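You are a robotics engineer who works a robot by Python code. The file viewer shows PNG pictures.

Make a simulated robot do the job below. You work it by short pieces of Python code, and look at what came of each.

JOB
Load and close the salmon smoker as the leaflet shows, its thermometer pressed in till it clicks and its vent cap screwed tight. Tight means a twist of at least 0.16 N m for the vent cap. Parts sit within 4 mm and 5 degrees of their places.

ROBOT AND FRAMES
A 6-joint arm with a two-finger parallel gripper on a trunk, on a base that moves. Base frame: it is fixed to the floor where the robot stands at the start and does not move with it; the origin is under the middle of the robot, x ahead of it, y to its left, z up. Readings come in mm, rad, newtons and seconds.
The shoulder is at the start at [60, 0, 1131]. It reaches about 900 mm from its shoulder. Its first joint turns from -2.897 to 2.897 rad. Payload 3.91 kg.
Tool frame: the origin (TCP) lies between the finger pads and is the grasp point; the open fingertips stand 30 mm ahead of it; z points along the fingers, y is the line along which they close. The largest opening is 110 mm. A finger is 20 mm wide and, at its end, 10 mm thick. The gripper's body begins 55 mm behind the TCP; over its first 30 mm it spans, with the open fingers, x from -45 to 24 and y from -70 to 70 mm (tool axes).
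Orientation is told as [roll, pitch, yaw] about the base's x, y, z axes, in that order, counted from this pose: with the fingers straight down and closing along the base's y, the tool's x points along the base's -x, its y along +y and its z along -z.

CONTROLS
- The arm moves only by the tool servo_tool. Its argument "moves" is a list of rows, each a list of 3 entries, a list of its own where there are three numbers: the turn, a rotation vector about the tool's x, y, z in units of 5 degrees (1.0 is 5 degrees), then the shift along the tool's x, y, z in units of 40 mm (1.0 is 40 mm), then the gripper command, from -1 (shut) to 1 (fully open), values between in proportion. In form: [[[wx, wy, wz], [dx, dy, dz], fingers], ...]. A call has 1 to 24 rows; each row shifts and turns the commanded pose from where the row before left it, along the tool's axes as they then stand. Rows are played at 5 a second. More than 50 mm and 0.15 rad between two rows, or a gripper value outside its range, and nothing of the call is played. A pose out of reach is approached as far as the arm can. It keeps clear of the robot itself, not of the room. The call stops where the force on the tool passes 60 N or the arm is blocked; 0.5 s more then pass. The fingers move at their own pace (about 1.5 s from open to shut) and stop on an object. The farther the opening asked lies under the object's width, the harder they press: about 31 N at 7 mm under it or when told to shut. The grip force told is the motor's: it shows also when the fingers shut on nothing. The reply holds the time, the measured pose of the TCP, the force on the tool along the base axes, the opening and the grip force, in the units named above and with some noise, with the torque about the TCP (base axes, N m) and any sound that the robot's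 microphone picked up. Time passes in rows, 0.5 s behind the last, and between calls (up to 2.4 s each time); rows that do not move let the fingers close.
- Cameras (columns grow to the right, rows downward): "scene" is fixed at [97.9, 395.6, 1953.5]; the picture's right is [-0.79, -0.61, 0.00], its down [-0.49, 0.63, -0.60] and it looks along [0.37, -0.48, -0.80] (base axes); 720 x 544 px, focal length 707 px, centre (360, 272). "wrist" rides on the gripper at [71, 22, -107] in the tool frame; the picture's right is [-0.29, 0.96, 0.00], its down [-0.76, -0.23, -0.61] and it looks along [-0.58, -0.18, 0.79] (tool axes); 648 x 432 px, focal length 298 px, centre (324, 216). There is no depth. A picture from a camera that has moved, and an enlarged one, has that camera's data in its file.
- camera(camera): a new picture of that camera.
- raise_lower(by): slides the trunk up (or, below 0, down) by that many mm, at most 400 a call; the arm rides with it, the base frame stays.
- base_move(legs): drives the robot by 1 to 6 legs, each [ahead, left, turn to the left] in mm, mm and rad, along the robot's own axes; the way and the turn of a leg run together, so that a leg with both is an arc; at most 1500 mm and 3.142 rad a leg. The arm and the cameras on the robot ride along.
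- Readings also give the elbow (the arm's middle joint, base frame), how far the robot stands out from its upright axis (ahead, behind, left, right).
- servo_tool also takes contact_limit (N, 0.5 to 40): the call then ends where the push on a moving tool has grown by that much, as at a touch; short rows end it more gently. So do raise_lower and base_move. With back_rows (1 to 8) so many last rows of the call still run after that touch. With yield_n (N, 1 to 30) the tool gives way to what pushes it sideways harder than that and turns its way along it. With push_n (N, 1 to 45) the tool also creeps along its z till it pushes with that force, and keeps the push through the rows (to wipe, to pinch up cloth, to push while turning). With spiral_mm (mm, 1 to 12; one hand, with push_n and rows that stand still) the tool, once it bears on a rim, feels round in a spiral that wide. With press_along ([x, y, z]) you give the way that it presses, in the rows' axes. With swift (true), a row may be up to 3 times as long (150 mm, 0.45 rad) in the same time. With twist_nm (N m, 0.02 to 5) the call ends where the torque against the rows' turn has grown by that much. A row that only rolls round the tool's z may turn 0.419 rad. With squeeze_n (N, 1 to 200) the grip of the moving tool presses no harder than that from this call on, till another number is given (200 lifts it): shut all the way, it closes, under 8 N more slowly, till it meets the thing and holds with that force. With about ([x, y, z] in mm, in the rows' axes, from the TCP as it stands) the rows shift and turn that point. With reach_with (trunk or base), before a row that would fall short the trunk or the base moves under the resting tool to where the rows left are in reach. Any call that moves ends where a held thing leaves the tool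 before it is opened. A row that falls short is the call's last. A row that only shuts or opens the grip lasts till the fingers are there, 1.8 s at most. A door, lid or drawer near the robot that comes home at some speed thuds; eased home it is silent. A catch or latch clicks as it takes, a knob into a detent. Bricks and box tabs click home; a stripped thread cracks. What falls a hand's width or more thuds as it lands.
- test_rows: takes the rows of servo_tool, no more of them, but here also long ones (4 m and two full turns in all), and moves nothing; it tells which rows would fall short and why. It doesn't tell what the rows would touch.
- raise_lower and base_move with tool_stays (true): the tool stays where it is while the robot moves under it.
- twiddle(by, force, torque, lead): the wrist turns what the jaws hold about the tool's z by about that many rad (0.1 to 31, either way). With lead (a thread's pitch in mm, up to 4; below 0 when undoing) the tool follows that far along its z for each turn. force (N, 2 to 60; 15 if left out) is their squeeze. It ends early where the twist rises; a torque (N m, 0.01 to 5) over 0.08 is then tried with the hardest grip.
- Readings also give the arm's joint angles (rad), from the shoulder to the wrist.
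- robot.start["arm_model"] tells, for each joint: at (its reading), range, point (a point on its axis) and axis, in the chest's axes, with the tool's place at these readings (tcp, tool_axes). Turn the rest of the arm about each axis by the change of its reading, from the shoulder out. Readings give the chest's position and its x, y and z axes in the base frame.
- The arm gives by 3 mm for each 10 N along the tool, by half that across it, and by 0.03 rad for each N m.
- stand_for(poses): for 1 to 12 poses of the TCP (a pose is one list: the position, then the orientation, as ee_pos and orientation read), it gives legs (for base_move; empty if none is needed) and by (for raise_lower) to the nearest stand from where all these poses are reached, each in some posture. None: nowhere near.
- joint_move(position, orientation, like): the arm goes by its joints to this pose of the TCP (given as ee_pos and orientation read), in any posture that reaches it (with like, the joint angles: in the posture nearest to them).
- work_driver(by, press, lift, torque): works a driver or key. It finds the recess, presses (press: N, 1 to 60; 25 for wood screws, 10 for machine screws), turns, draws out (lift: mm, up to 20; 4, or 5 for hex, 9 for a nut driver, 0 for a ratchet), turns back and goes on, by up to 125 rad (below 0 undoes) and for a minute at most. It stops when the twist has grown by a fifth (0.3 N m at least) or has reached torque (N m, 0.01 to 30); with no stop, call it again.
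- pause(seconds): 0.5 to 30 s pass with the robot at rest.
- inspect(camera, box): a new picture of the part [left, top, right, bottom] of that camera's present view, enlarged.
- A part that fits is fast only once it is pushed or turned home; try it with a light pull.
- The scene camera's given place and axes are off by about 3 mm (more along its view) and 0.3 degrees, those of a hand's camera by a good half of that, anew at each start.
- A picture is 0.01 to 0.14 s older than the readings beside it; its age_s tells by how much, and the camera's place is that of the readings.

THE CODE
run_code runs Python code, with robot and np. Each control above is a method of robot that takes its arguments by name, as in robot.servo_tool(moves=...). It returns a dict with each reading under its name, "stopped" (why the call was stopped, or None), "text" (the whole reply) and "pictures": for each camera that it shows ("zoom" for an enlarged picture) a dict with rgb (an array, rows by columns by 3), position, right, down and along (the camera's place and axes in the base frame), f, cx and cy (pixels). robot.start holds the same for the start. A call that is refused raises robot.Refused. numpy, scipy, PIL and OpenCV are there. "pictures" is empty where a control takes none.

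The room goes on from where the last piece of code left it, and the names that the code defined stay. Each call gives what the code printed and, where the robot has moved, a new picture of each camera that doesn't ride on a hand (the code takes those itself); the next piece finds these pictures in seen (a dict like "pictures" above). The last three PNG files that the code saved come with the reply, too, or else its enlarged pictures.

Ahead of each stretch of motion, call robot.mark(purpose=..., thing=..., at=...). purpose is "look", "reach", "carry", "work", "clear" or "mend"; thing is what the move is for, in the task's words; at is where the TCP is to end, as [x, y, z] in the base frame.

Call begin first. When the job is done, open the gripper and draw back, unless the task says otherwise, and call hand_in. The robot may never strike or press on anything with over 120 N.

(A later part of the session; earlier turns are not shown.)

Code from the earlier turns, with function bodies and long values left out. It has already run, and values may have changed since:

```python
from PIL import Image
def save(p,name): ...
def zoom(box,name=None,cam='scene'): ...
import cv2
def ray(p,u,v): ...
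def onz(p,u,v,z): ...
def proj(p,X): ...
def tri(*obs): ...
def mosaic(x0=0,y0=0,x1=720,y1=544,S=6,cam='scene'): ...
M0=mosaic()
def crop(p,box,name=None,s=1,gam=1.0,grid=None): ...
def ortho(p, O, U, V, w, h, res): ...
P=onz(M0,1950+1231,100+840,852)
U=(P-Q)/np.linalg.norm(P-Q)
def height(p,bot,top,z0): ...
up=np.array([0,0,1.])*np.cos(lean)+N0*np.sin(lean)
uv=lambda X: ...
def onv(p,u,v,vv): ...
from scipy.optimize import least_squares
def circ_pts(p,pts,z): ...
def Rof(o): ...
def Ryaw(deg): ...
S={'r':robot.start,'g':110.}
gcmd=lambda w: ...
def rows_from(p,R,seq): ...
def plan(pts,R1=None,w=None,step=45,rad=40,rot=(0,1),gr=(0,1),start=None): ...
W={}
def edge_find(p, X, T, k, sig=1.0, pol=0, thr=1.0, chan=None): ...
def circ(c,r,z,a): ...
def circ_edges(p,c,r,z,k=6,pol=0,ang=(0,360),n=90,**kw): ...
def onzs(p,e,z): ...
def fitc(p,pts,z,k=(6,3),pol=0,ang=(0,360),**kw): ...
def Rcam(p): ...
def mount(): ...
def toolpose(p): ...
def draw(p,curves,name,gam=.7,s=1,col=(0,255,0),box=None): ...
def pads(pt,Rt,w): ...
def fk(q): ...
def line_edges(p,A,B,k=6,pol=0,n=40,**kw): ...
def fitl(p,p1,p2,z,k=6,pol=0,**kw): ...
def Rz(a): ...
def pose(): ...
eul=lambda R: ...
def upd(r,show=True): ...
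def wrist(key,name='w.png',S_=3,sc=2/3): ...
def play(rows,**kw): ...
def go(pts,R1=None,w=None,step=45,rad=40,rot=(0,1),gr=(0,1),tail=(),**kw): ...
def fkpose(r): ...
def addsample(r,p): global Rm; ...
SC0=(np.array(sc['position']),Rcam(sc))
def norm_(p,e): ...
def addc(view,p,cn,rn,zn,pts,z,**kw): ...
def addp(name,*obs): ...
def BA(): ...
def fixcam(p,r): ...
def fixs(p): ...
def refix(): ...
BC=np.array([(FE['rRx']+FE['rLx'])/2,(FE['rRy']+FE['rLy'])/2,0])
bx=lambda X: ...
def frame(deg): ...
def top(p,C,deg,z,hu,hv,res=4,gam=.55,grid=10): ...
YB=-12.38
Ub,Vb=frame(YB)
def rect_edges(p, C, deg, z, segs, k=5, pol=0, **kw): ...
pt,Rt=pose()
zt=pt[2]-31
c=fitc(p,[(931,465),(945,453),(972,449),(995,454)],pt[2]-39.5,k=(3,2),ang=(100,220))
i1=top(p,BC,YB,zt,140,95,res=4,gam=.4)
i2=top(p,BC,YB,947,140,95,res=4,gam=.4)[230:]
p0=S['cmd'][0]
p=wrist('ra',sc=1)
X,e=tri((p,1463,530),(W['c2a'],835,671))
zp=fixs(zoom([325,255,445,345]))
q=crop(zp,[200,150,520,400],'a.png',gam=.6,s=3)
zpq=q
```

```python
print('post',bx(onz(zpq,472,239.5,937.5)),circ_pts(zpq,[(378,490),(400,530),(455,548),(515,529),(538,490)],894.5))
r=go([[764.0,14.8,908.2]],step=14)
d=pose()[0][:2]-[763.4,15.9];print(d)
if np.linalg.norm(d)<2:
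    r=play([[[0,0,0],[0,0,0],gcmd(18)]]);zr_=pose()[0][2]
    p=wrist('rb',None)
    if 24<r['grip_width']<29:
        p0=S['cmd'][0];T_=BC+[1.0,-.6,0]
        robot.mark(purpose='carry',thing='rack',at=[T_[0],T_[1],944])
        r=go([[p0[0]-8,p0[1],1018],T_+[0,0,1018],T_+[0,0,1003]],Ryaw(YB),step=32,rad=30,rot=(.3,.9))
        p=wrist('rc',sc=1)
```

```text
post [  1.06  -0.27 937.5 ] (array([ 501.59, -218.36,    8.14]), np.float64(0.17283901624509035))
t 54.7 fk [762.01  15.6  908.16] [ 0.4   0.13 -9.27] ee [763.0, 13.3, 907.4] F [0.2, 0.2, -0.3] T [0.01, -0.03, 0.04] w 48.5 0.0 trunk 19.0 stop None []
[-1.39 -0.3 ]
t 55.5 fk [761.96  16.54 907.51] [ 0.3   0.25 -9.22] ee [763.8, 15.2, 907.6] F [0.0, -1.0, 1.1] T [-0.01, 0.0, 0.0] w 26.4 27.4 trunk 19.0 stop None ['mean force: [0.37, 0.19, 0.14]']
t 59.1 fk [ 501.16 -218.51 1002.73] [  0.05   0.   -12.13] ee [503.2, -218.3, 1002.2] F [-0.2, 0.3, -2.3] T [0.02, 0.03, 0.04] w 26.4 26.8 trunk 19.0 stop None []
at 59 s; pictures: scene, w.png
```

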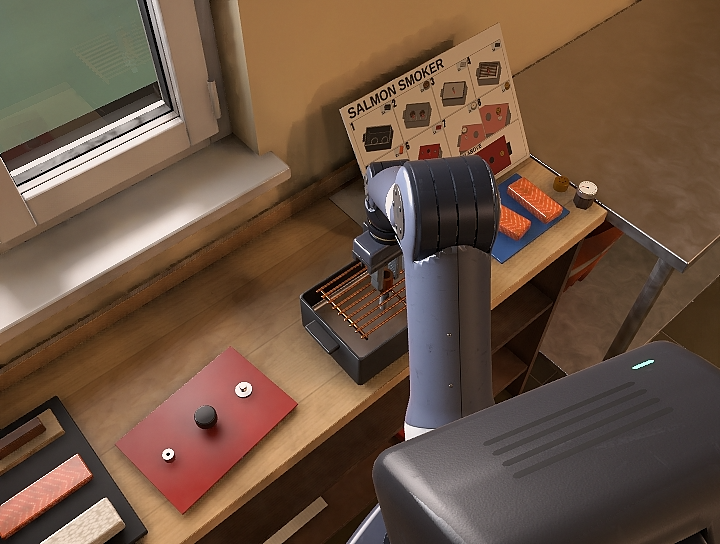

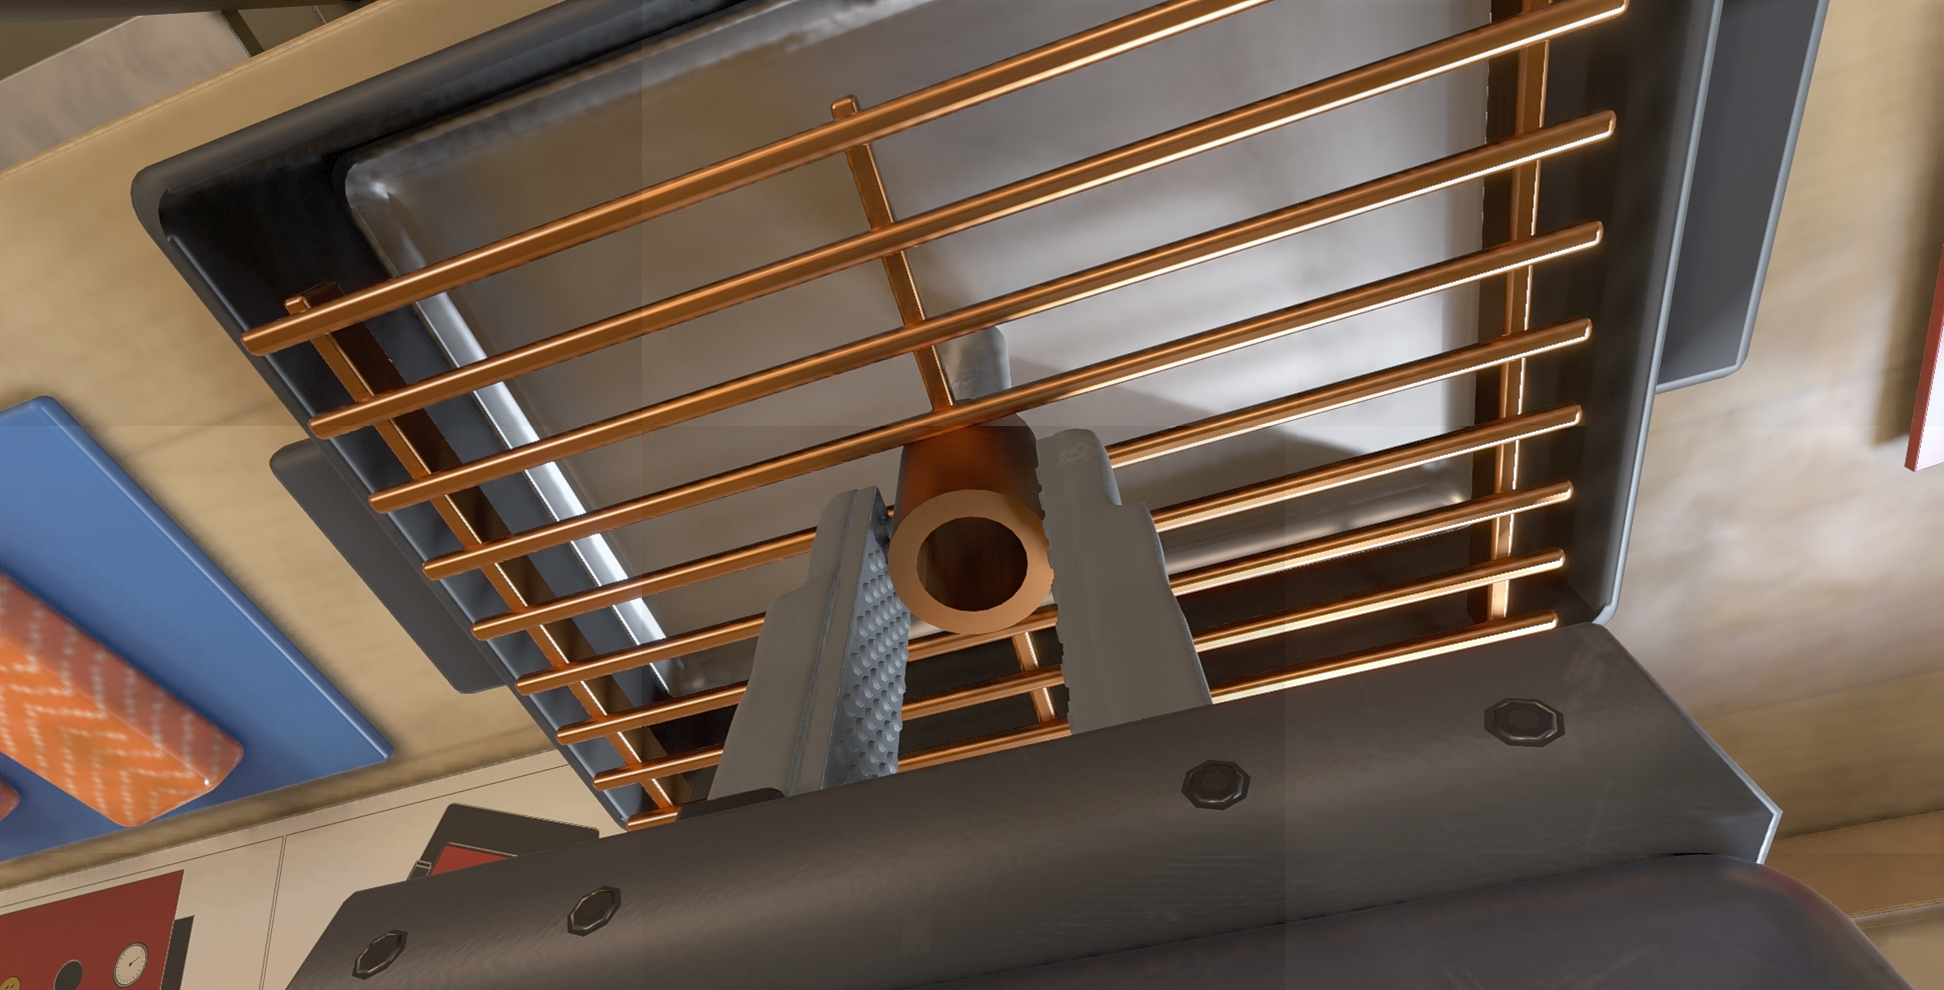

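```python
pt,Rt=pose();zh=pt[2]-(zr_-894.2)
c=fitc(p,[(918,563),(972,516),(1027,563),(972,611)],zh,k=(3,2),pol=1);print('hub',c[::2],bx(np.r_[c[0][:2],zh]),bx(pt))
rect_edges(p,BC,YB,pt[2]-35.5,[('v',-28,-85,85),('v',-43,-85,85)],k=5)
i1=top(p,BC,YB,947,140,95,res=4,gam=.5)
Image.fromarray(i1).save('a.png')
q=fixcam(zoom([270,95,378,167],None,'wrist'),S['r']);aa=np.linspace(0,6.29,60);PC=np.r_[c[0][:2],0]
draw(q,[circ(PC,8,894.5,aa),circ(PC,13.5,pt[2]-49.5,aa)],'b.png',s=1.5)
zs=fixs(zoom([325,245,445,335]));draw(zs,[circ(PC,8,894.5,aa),circ(PC,5.8,937.5,aa),circ(PC,13.5,pt[2]-49.5,aa)],'c.png',s=3,box=[200,150,520,450]);
```

```text
hub (array([ 502.05, -218.67,    8.85]), (90, 0.03)) [  1.95   0.77 989.42] [   1.98   -0.13 1002.73]
v -28 -> -27.79 at t=-12, yaw +0.54, inl 21/26
v -43 -> -42.97 at t=-25, yaw +0.34, inl 17/22
at 59 s; pictures: a.png, b.png, c.png
```

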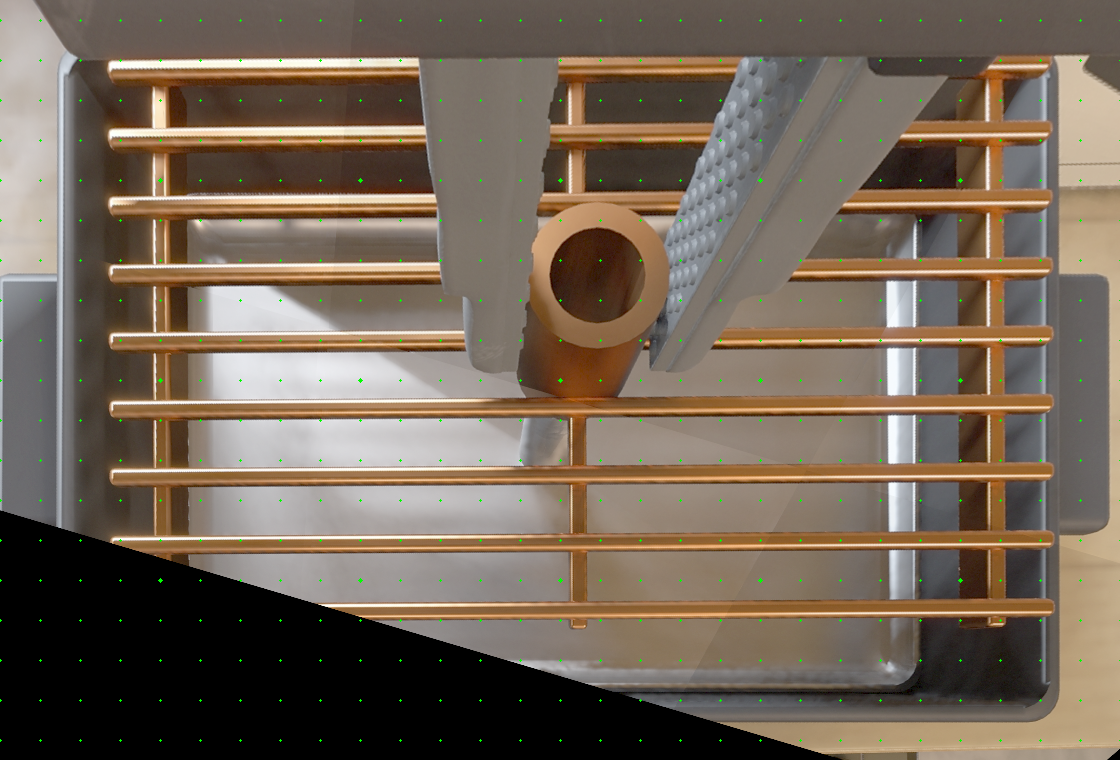

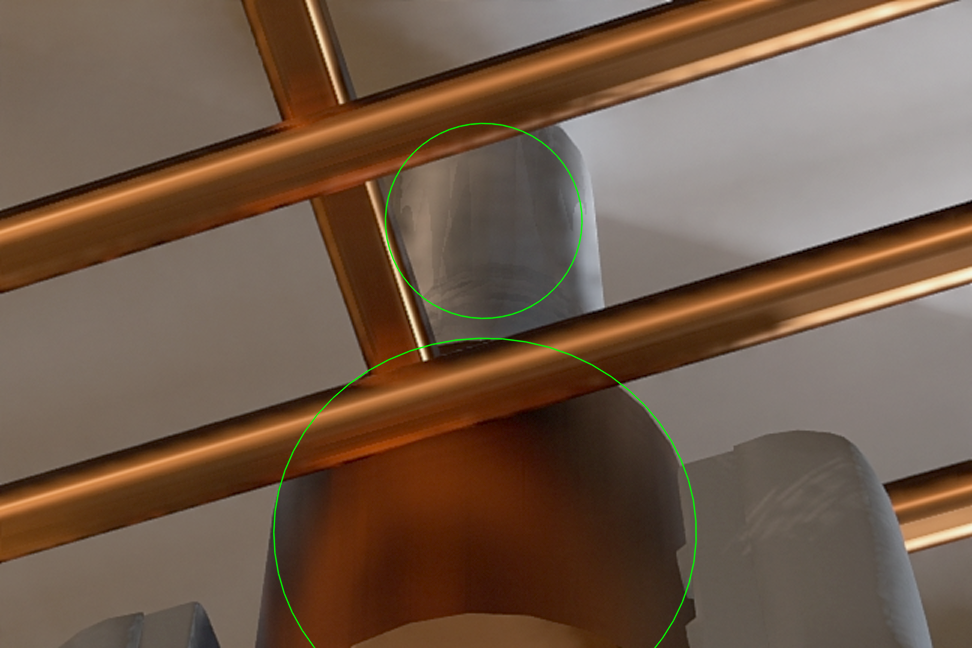

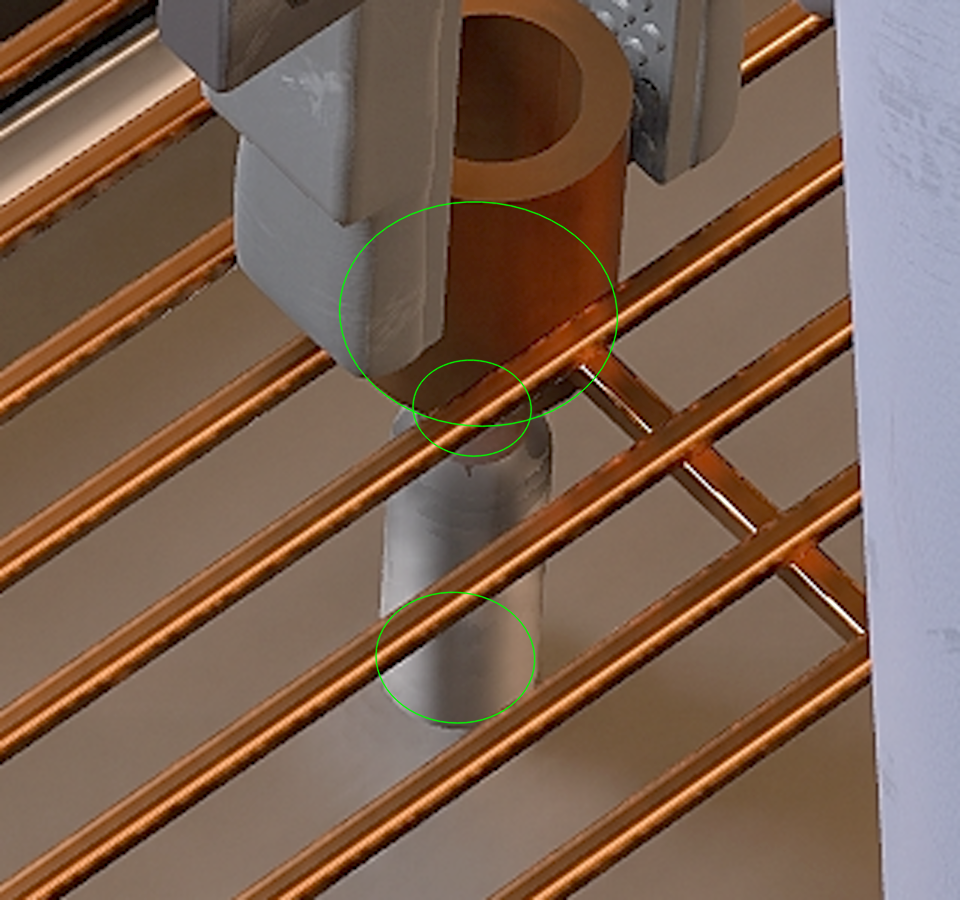

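```python
p0=S['cmd'][0];d=-1.0*Vb-.6*Ub
r=go([p0+d+[0,0,-5],p0+d+[0,0,-65]],Ryaw(YB-.25),step=4.8,rad=2,rot=(0,.2),contact_limit=6)
p=wrist('rd')
```

```text
t 62.7 fk [ 499.74 -215.43  945.73] [  0.13   0.15 -12.19] ee [501.4, -216.3, 945.7] F [-0.4, -0.6, -1.2] T [0.01, 0.01, 0.0] w 26.4 27.9 trunk 19.0 stop stopped in row 15: the force on the tool changed by as much as was asked; the commanded pose now lies on the row's line, as far along as the tool got ["stopped in row 15: the force on the tool changed by as much as was asked; the commanded pose now lies on the row's line, as far along as the tool got"]
at 63 s; pictures: scene, w.png
```

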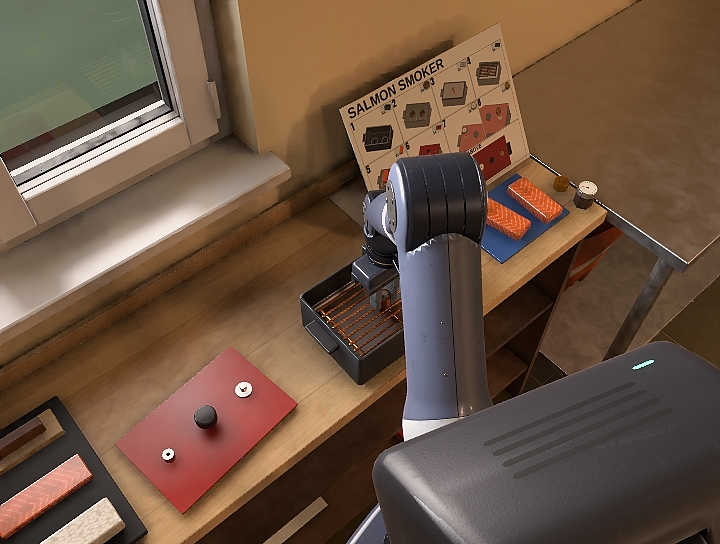

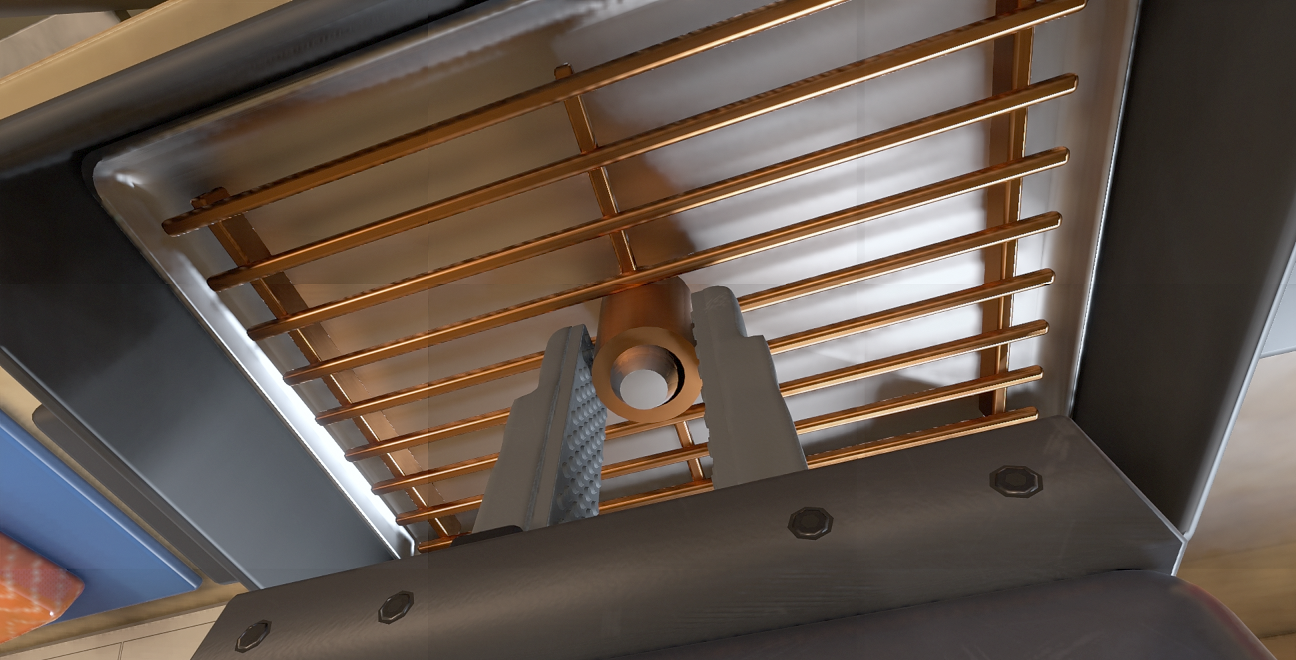

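```python
pt,Rt=pose();zh=pt[2]-(zr_-894.2)
c=fitc(p,[(918,563),(972,516),(1027,563),(972,611)],zh,k=(3,2),pol=1);print('hub',c[::2],bx(np.r_[c[0][:2],zh]),bx(pt))
print(bx(onz(p,644*1.5,389*1.5,937.5)))
Image.fromarray(np.vstack([top(p,BC,YB,947,140,95,res=4,gam=.5)[230:],top(p,BC,YB,903,140,95,res=4,gam=.5)[100:]])).save('a.png')
# leaflet panel 5, sharp
zl=robot.inspect(camera='scene',box=[345,135,465,225])['pictures']['zoom']
M0raw=dict(M0);M0raw.update(position=SC0[0],right=SC0[1][:,0],down=SC0[1][:,1],along=SC0[1][:,2])
L5=ortho(M0raw,P-U*400+up*166,U,-up,82,70,16);Image.fromarray((255*(L5/255.)**.6).astype(np.uint8)).save('b.png')
L6=ortho(M0raw,P-U*300+up*166,U,-up,82,70,16);Image.fromarray((255*(L6/255.)**.6).astype(np.uint8)).save('c.png')
```

```text
hub (array([ 500.58, -215.8 ,    8.98]), (45, 0.05)) [ -0.54  -1.28 932.42] [ -0.72  -2.18 945.73]
[  0.17  -1.54 937.5 ]
at 63 s; pictures: a.png, b.png, c.png
```

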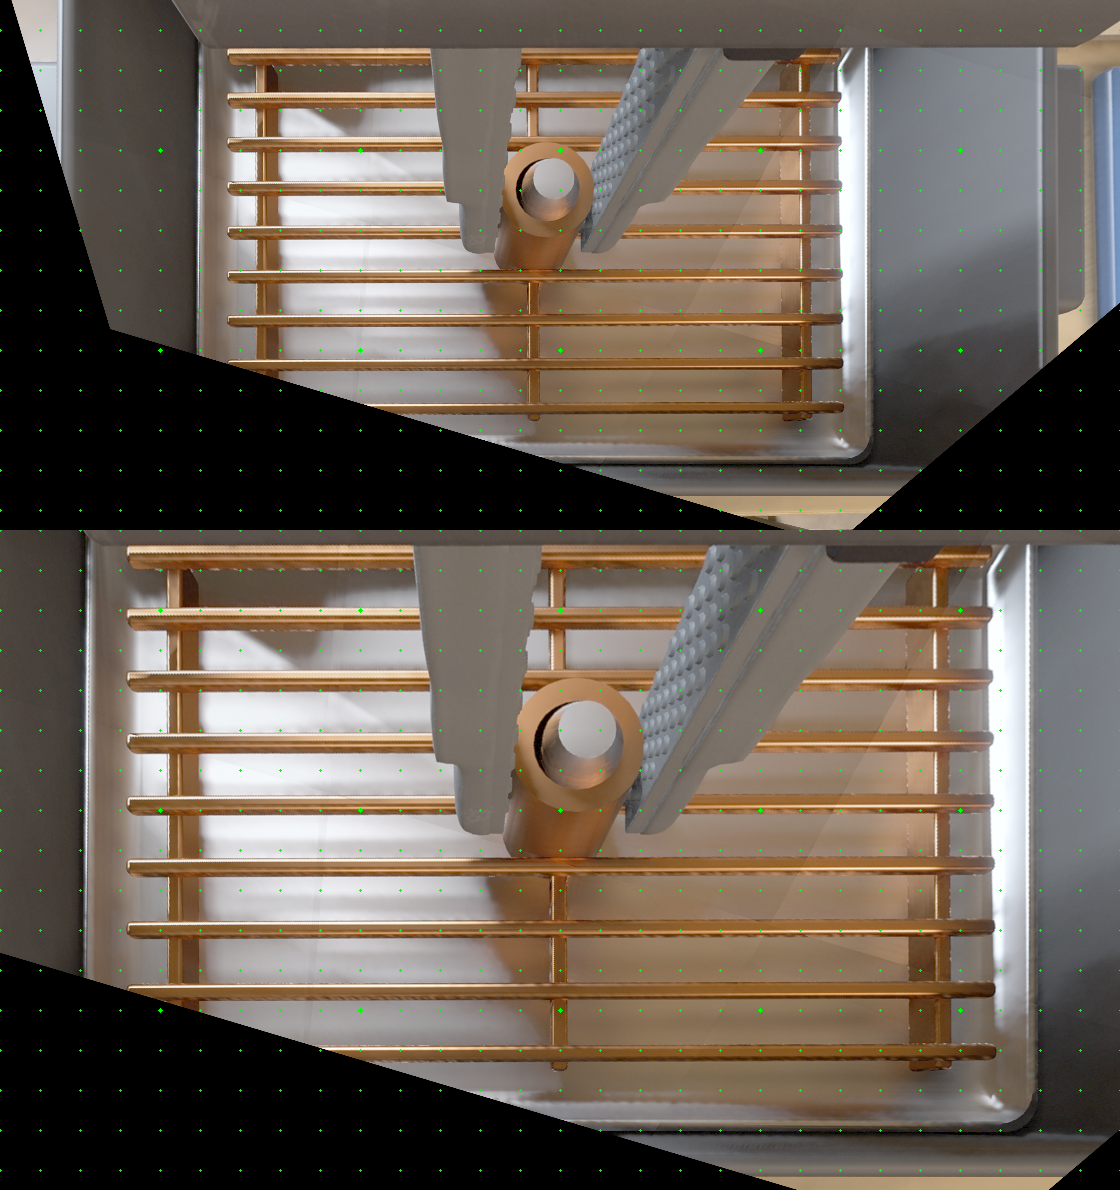

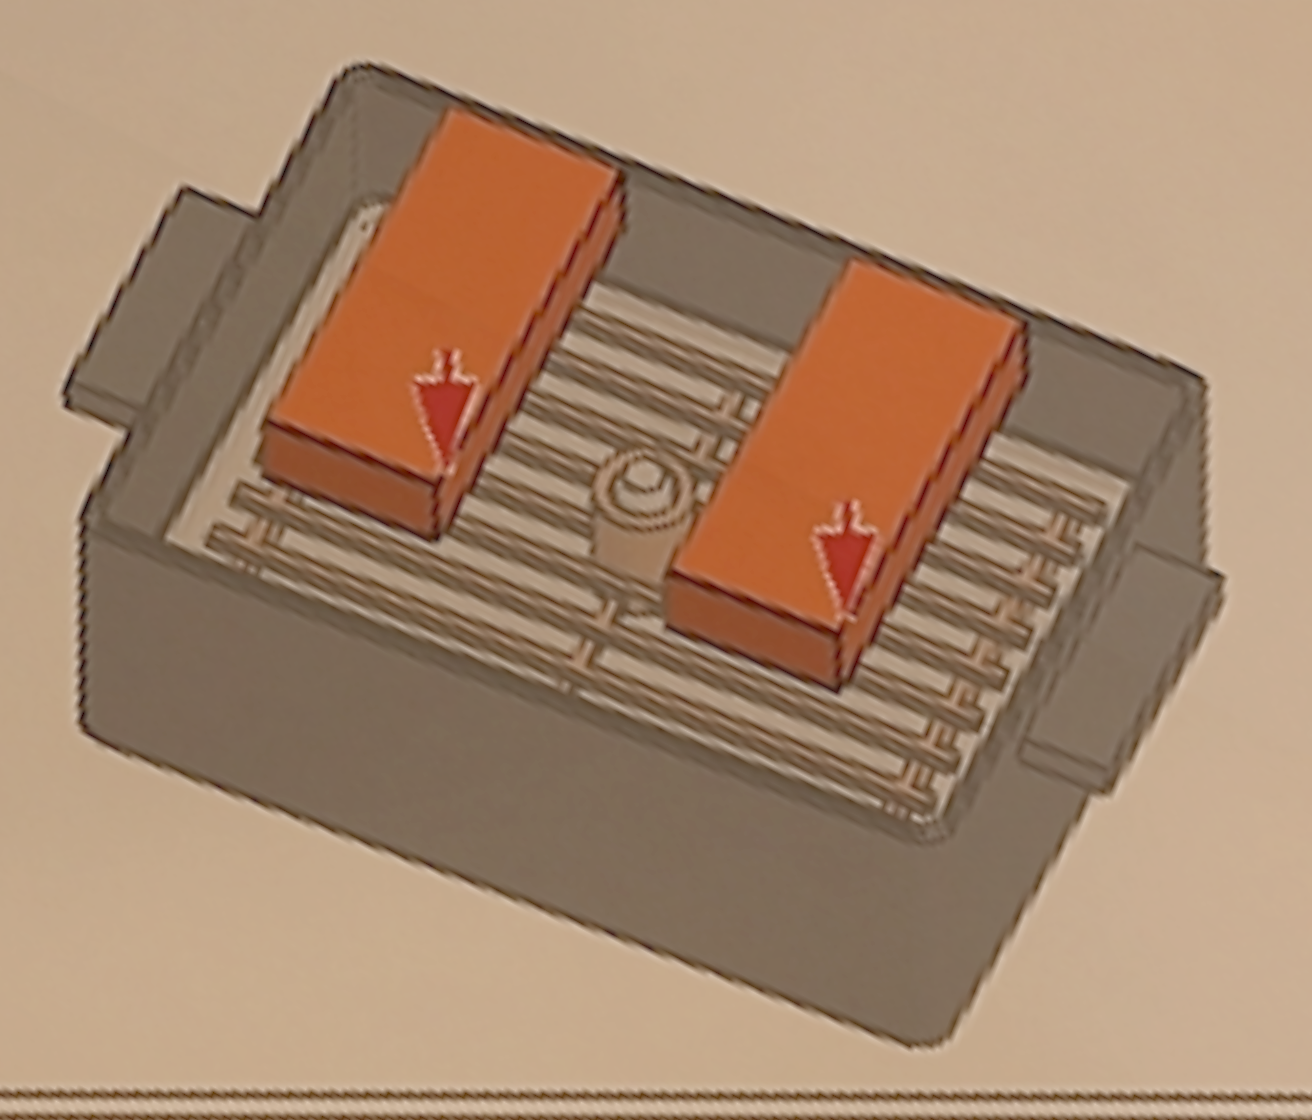

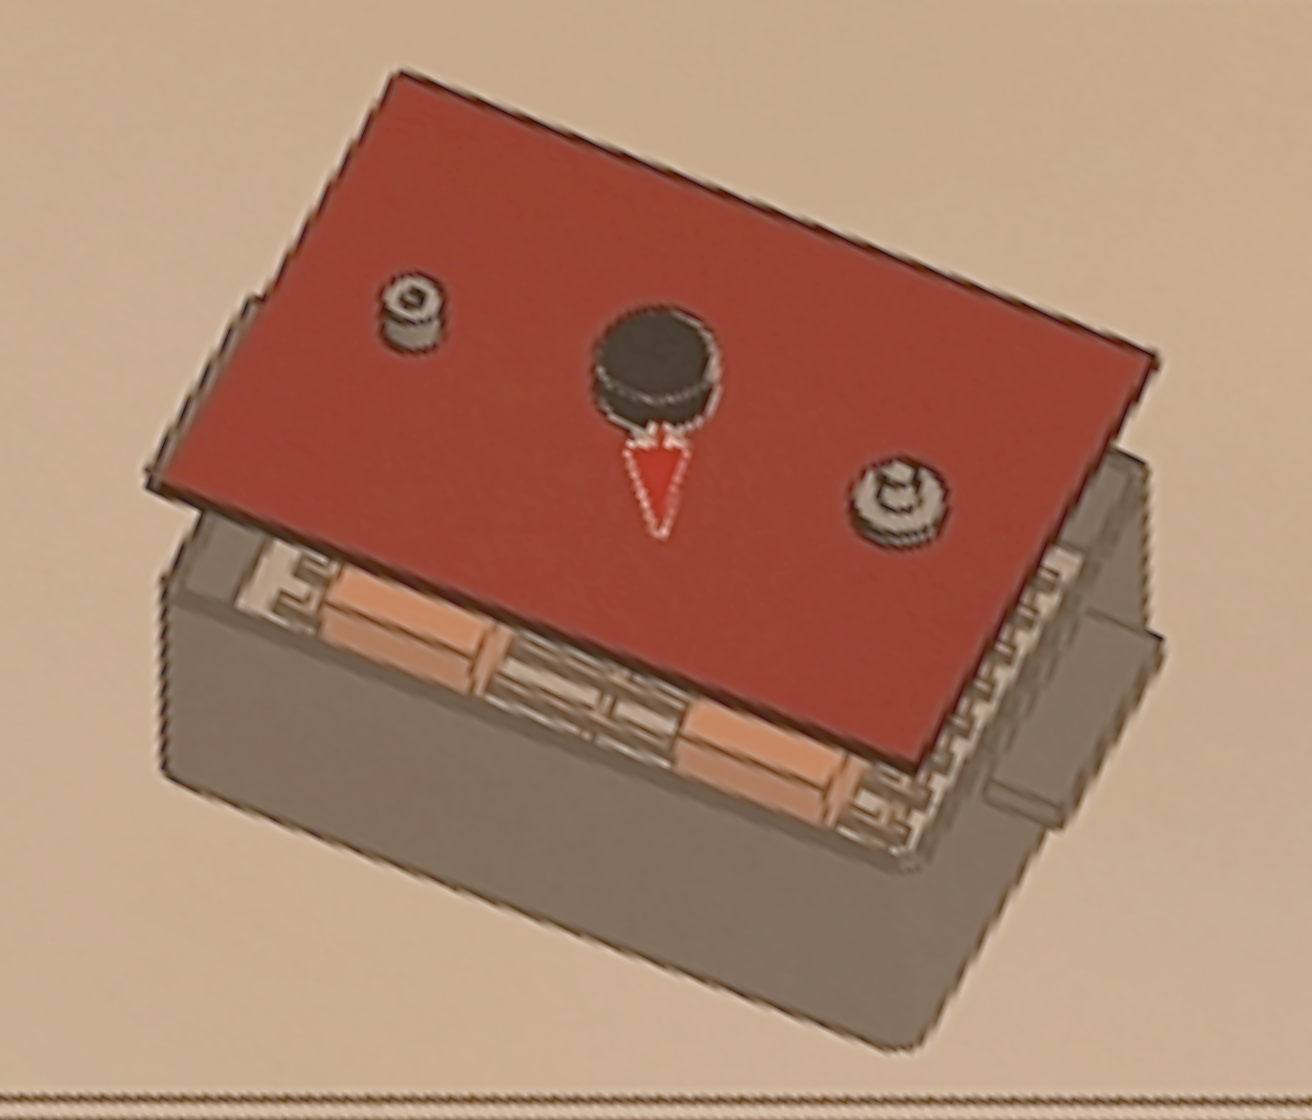

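```python
robot.mark(purpose='clear',thing='rack',at=[501,-216,1015])
play([[[0,0,0],[0,0,0],gcmd(44)]])
p0=S['cmd'][0]
go([[p0[0],p0[1],1015]],w=70,step=30,gr=(.3,1))
p=wrist('re',None)
robot.mark(purpose='reach',thing='salmon fillet',at=[455,-560,903])
pb=pose()[0]
r=upd(robot.base_move(legs=[[-69,-261,0]]));print(r['chest position'],r['chest axes'],r['robot x, y, heading'])
dh=np.arctan2(r['chest axes'][0][1],1)-.0016
S['cmd']=(S['cmd'][0]+pose()[0]-pb,Rz(dh)@S['cmd'][1])
p=wrist('fa',sc=1)
```

```text
t 63.3 fk [ 500.77 -215.04  945.35] [  0.13   0.15 -12.65] ee [503.1, -216.8, 947.1] F [0.2, 0.4, 0.3] T [0.0, -0.03, 0.03] w 43.8 0.1 trunk 19.0 stop None ['mean force: [-0.09, 0.19, -0.44]']
t 64.5 fk [ 500.81 -215.52 1016.22] [ -0.     0.09 -12.57] ee [501.5, -216.5, 1016.3] F [-0.1, -1.1, -0.2] T [0.0, 0.01, 0.04] w 70.3 0.0 trunk 19.0 stop None []
t 66.4 fk [ 434.66 -472.16 1015.58] [  0.15   0.2  -12.36] ee [435.8, -474.3, 1015.8] F [-0.1, 0.2, 0.4] T [0.02, -0.01, 0.02] w 70.3 0.1 trunk 19.0 stop None []
[39.6, -160.0, 1130.6] [[1.0, 0.0064, -0.0008], [-0.0064, 1.0, 0.0], [0.0008, 0.0, 1.0]] [40.9, -159.9, 0.006]
at 66 s; pictures: scene, w.png
```

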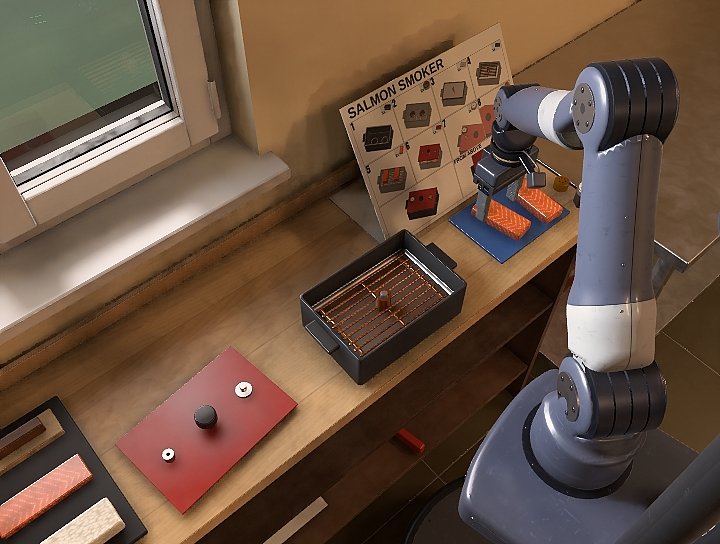

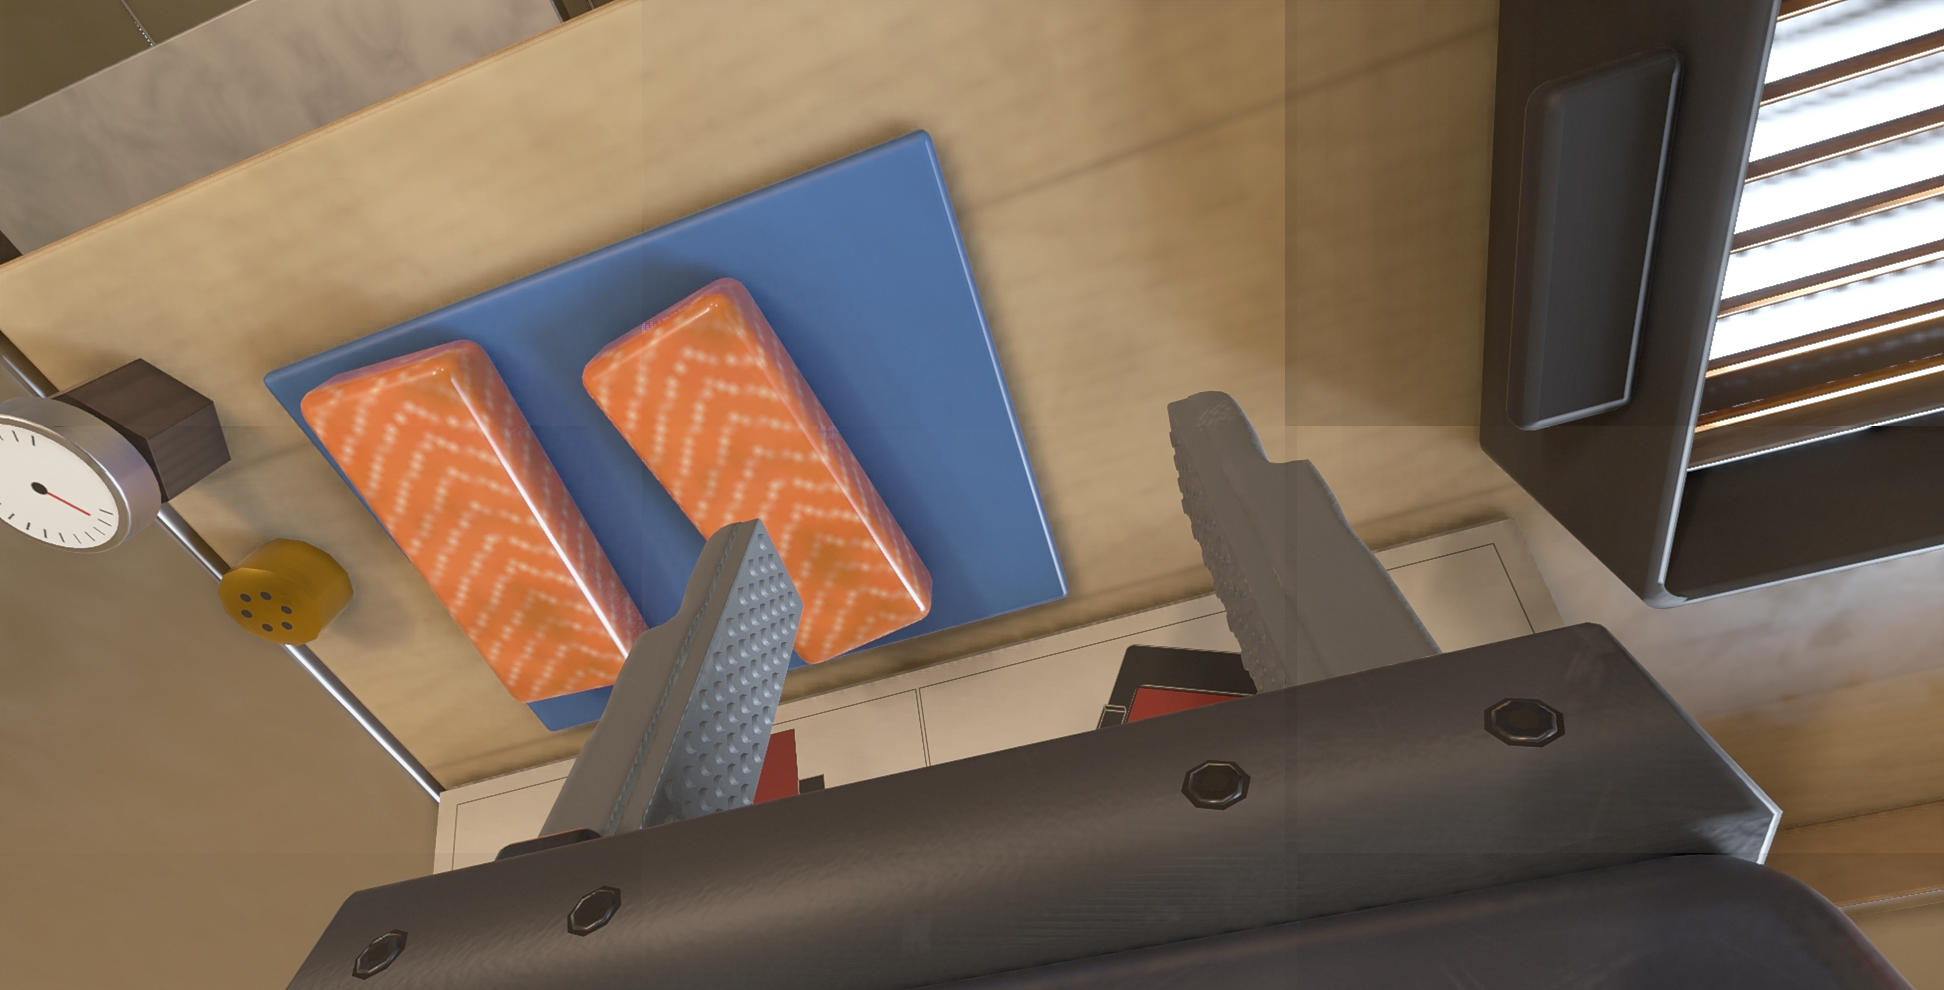

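```python
def fil_corners(x,sh):
    L_,W_,H_,r_=sh;U_,V_=frame(x[2]);C=np.array([x[0],x[1],x[3]+H_/2])
    return np.array([C+U_*su*(W_/2-r_)+V_*sv*(L_/2-r_)+np.array([0,0,sz*(H_/2-r_)]) for su in(-1,1) for sv in(-1,1) for sz in(-1,1)])
def sil_res(p,e,K,r_):
    # signed distance (mm) of pixels e from the outline of hull(K) grown by r_
    o=np.array(p['position']);D=norm_(p,e)@Rcam(p).T;D/=np.linalg.norm(D,axis=1)[:,None]
    q=proj(p,K).astype(np.float32);h=cv2.convexHull(q,returnPoints=False)[:,0];best=np.full(len(e),1e9)
    for i,j in zip(h,np.roll(h,-1)):
        A=K[i]-o;B=K[j]-K[i];Ap=A-D*(D@A)[:,None];Bp=B-D*(D@B)[:,None]
        t=np.clip(-(Ap*Bp).sum(1)/(Bp*Bp).sum(1),0,1);best=np.minimum(best,np.linalg.norm(Ap+Bp*t[:,None],axis=1))
    ins=np.array([cv2.pointPolygonTest(q[h],(float(u),float(v)),False)>0 for u,v in e])
    return np.where(ins,-best,best)-r_
def fil_sil(p,x,sh,k=8):
    K=fil_corners(x,sh);dirs=np.random.RandomState(0).randn(300,3);dirs/=np.linalg.norm(dirs,axis=1)[:,None]
    q=proj(p,(K[:,None]+sh[3]*dirs[None]).reshape(-1,3)).astype(np.float32);h=cv2.convexHull(q)[:,0];h=np.r_[h,h[:1]]
    s=np.r_[0,np.cumsum(np.linalg.norm(np.diff(h,axis=0),axis=1))];ss=np.linspace(0,s[-1],90,endpoint=False)
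    f=lambda t:np.c_[np.interp(t%s[-1],s,h[:,0]),np.interp(t%s[-1],s,h[:,1])]
    a=f(ss);t=f(ss+2)-f(ss-2);t/=np.linalg.norm(t,axis=1)[:,None];n=np.c_[t[:,1],-t[:,0]];n*=np.sign(((a-a.mean(0))*n).sum(1))[:,None]
    e,ok=edge_find(p,onzs(p,a,870),n,k,pol=-1,thr=2.5,chan=(1,-.6,-.4));return e[ok]
fa_=W['fa'];sh=[112,49,21,4.];F=[[455,-558,-1.5,864],[426,-638,-11,864]]
for k in (25,10,4):
    obs=[(i,q,fil_sil(q,F[i],sh,k)) for i in(0,1) for q in(fa_,W['c1a'],M0)]
    def res(x):
        out=[]
        for i,q,e in obs:
            d=x[11:13] if q is M0 else (x[13:15] if q is W['c1a'] else [0,0])
            out.append(sil_res(q,e,fil_corners([x[3*i]+d[0],x[3*i+1]+d[1],x[3*i+2],x[6]],x[7:11]),x[10]))
        return np.concatenate(out+[x[11:15]*.3])
    s=least_squares(res,[*F[0][:3],*F[1][:3],F[0][3],*sh,0,0,0,0],loss='cauchy',f_scale=k/20);x=s.x;F=[[*x[:3],x[6]],[*x[3:6],x[6]]];sh=x[7:11];print(x,np.median(abs(s.fun)))
print('handle',bx(onz(fa_,1522,250,924)),bx(onz(fa_,1580,419,926)),'rim',bx(onz(fa_,1800,575,947)))
aa=[fil_corners(f,[*sh[:3],0]) for f in F];ed=[(0,1),(2,3),(4,5),(6,7),(0,2),(1,3),(4,6),(5,7),(0,4),(1,5),(2,6),(3,7)]
draw(fa_,[[K[i],K[j]] for K in aa for i,j in ed],'a.png',box=[200,200,1100,780],s=1.4);
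```

```text
[ 450.65 -548.84   -1.61  421.84 -635.03  -14.41  865.94  115.13   49.75
   23.79    6.01    1.28   -2.55    2.28   -2.81] 0.09117471149215284
[ 450.57 -548.59   -1.67  421.79 -634.81  -14.43  866.19  115.3    50.21
   23.77    6.4     1.27   -2.56    2.28   -2.85] 0.061913802517646666
[ 450.51 -548.57   -1.69  421.73 -634.52  -14.32  866.53  115.21   50.41
   23.6     6.63    1.2    -2.48    0.8    -0.4 ] 0.06008748388622687
handle [144.62  -4.43 924.  ] [130.17  38.01 926.  ] rim [ 88.61  81.5  947.  ]
at 66 s; pictures: a.png
```

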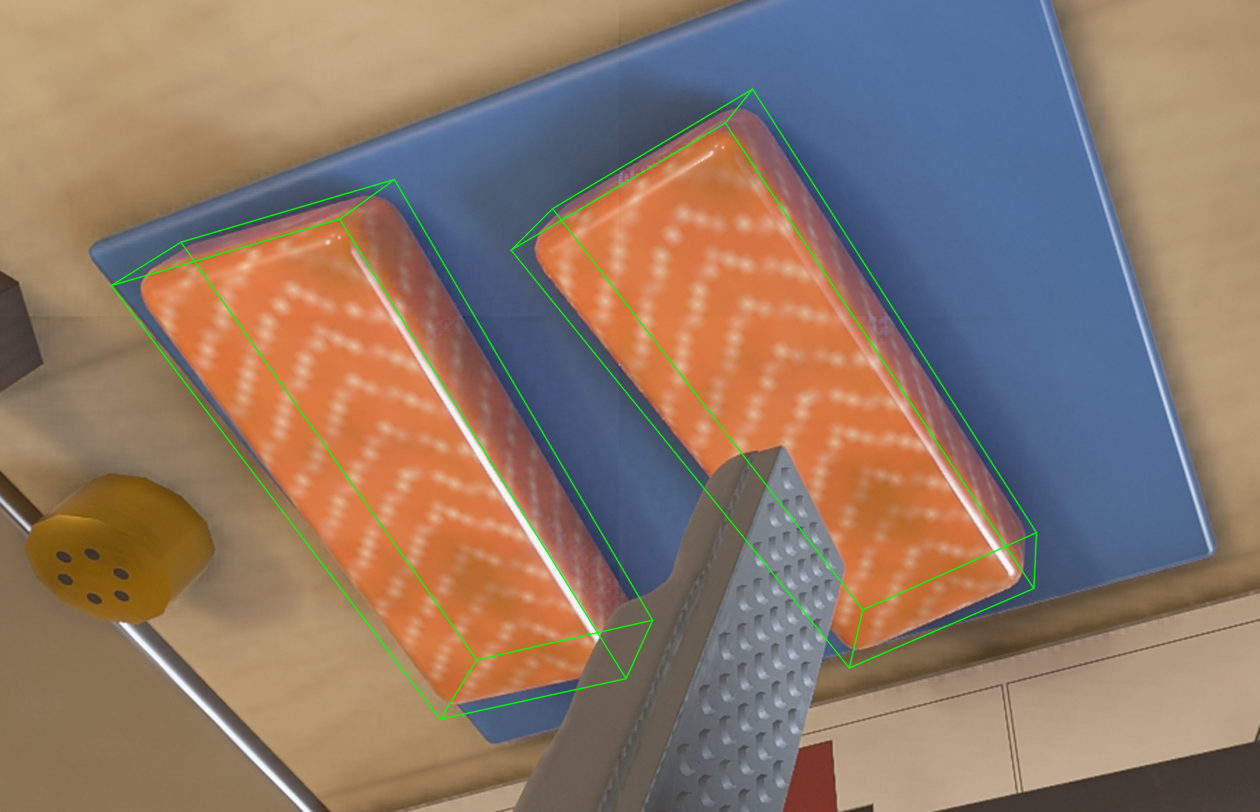

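```python
f=F[0];robot.mark(purpose='reach',thing='salmon fillet',at=[f[0]+.6,f[1]-1.2,900])
r=go([[f[0]+.6,f[1]-1.2,985],[f[0]+.6,f[1]-1.2,935]],Ryaw(f[2]),70,step=30,rad=40,rot=(0,.85))
p=wrist('fb')
def fit_fil(p,f,ks=(14,6,3),freez=False):
    f=list(f)
    for k in ks:
        e=fil_sil(p,f,sh,k);n=4 if freez else 3
        s=least_squares(lambda x:sil_res(p,e,fil_corners([*x,*f[n:]],sh),sh[3]),f[:n],loss='cauchy',f_scale=k/25);f=[*s.x,*f[n:]]
    print('fillet',np.array(f),int((abs(s.fun)<.3).sum()),len(e));return f
f1=fit_fil(p,f);fit_fil(p,f,freez=True);
```

```text
t 68.1 fk [ 452.5  -549.19  936.64] [-0.03 -0.1  -2.29] ee [453.9, -549.8, 934.6] F [-0.1, -0.1, -0.3] T [-0.03, -0.02, 0.01] w 70.3 0.0 trunk 19.0 stop None []
fillet [ 451.61 -550.22   -1.58  866.53] 65 77
fillet [ 451.5  -549.91   -1.84  868.19] 78 88
at 68 s; pictures: scene, w.png
```

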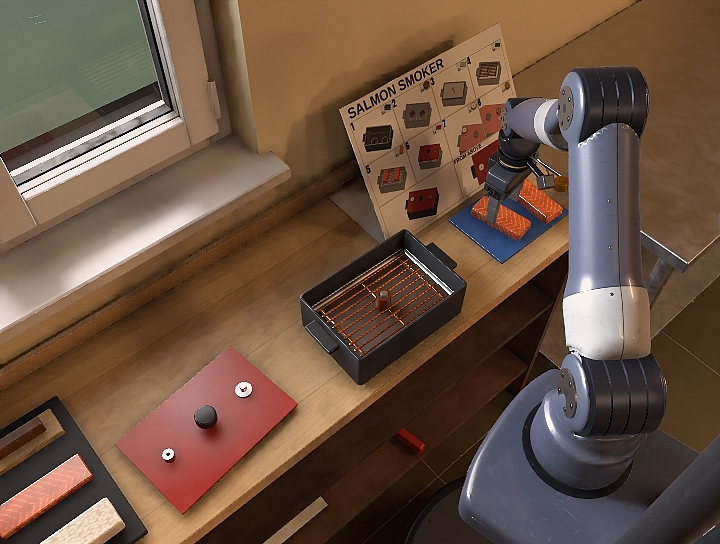

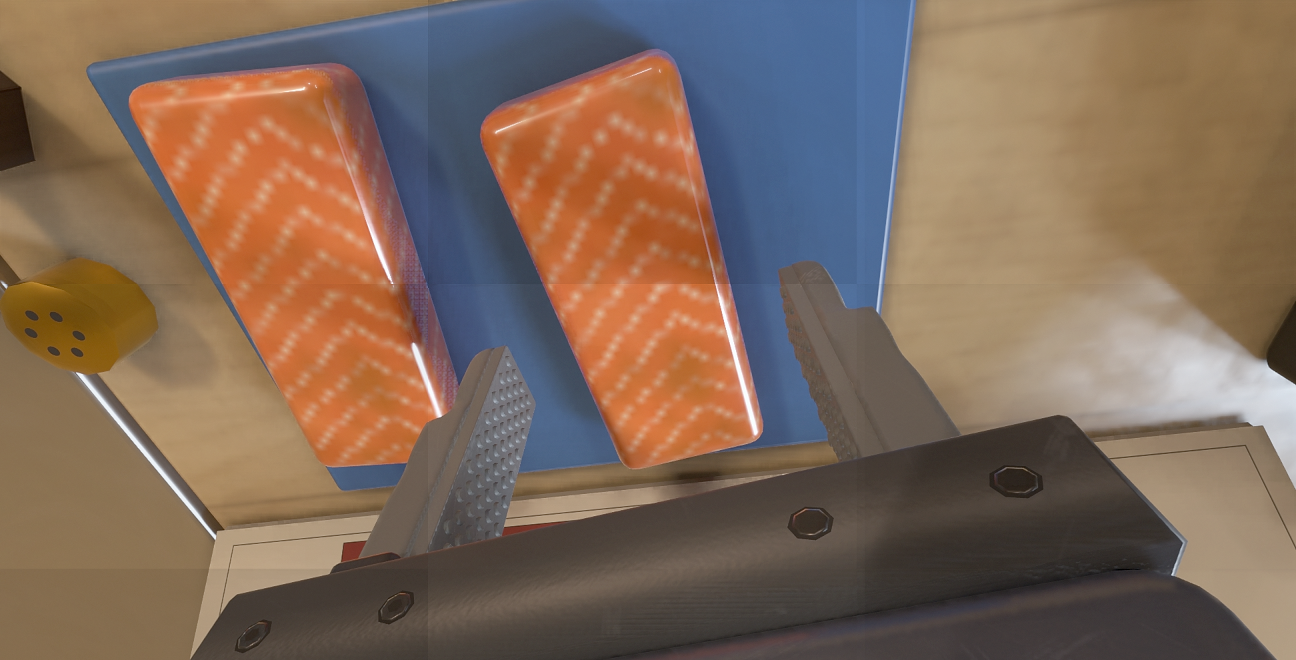

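```python
p0,Rc=S['cmd'];d=np.array([451.5,-550.0,901])-pose()[0]
go([p0+d],Rz(np.radians(.4))@Rc,step=14)
r=play([[[0,0,0],[0,0,0],-1]],squeeze_n=12);zf_=pose()[0][2]-867
if 44<r['grip_width']<53:
    p0=S['cmd'][0];T_=BC-57.6*Ub
    robot.mark(purpose='carry',thing='salmon fillet',at=[T_[0],T_[1],946])
    go([[p0[0],p0[1],1005],T_+[0,0,1005],T_+[0,0,958]],Ryaw(YB+.3),step=36,rad=35,rot=(.2,.85))
    p=wrist('fc',sc=1);pt,Rt=pose()
    f=fit_fil(p,[pt[0],pt[1],YB,pt[2]-zf_],freez=True);print(bx(np.r_[f[:2],f[3]]))
```

```text
t 69.3 fk [ 450.43 -552.59  901.42] [-0.03 -0.09 -1.78] ee [452.3, -553.7, 899.3] F [0.7, 0.4, -0.9] T [-0.03, 0.03, -0.02] w 70.3 0.0 trunk 19.0 stop None []
t 71.0 fk [ 450.39 -551.41  901.69] [ 0.12  0.17 -1.7 ] ee [452.4, -553.2, 899.8] F [0.2, -0.1, 1.3] T [0.02, 0.0, 0.0] w 48.8 11.1 trunk 19.0 stop None ['mean force: [-0.12, -0.01, 0.52]']
t 75.3 fk [ 518.58 -160.46  959.23] [ -0.16  -0.04 -12.17] ee [520.0, -161.5, 958.6] F [1.1, -0.2, -1.5] T [0.01, 0.01, 0.0] w 48.8 11.1 trunk 19.0 stop None []
fillet [ 519.89 -161.44  -11.98  922.5 ] 44 47
[-57.78   5.93 922.5 ]
at 75 s; pictures: scene, w.png
```

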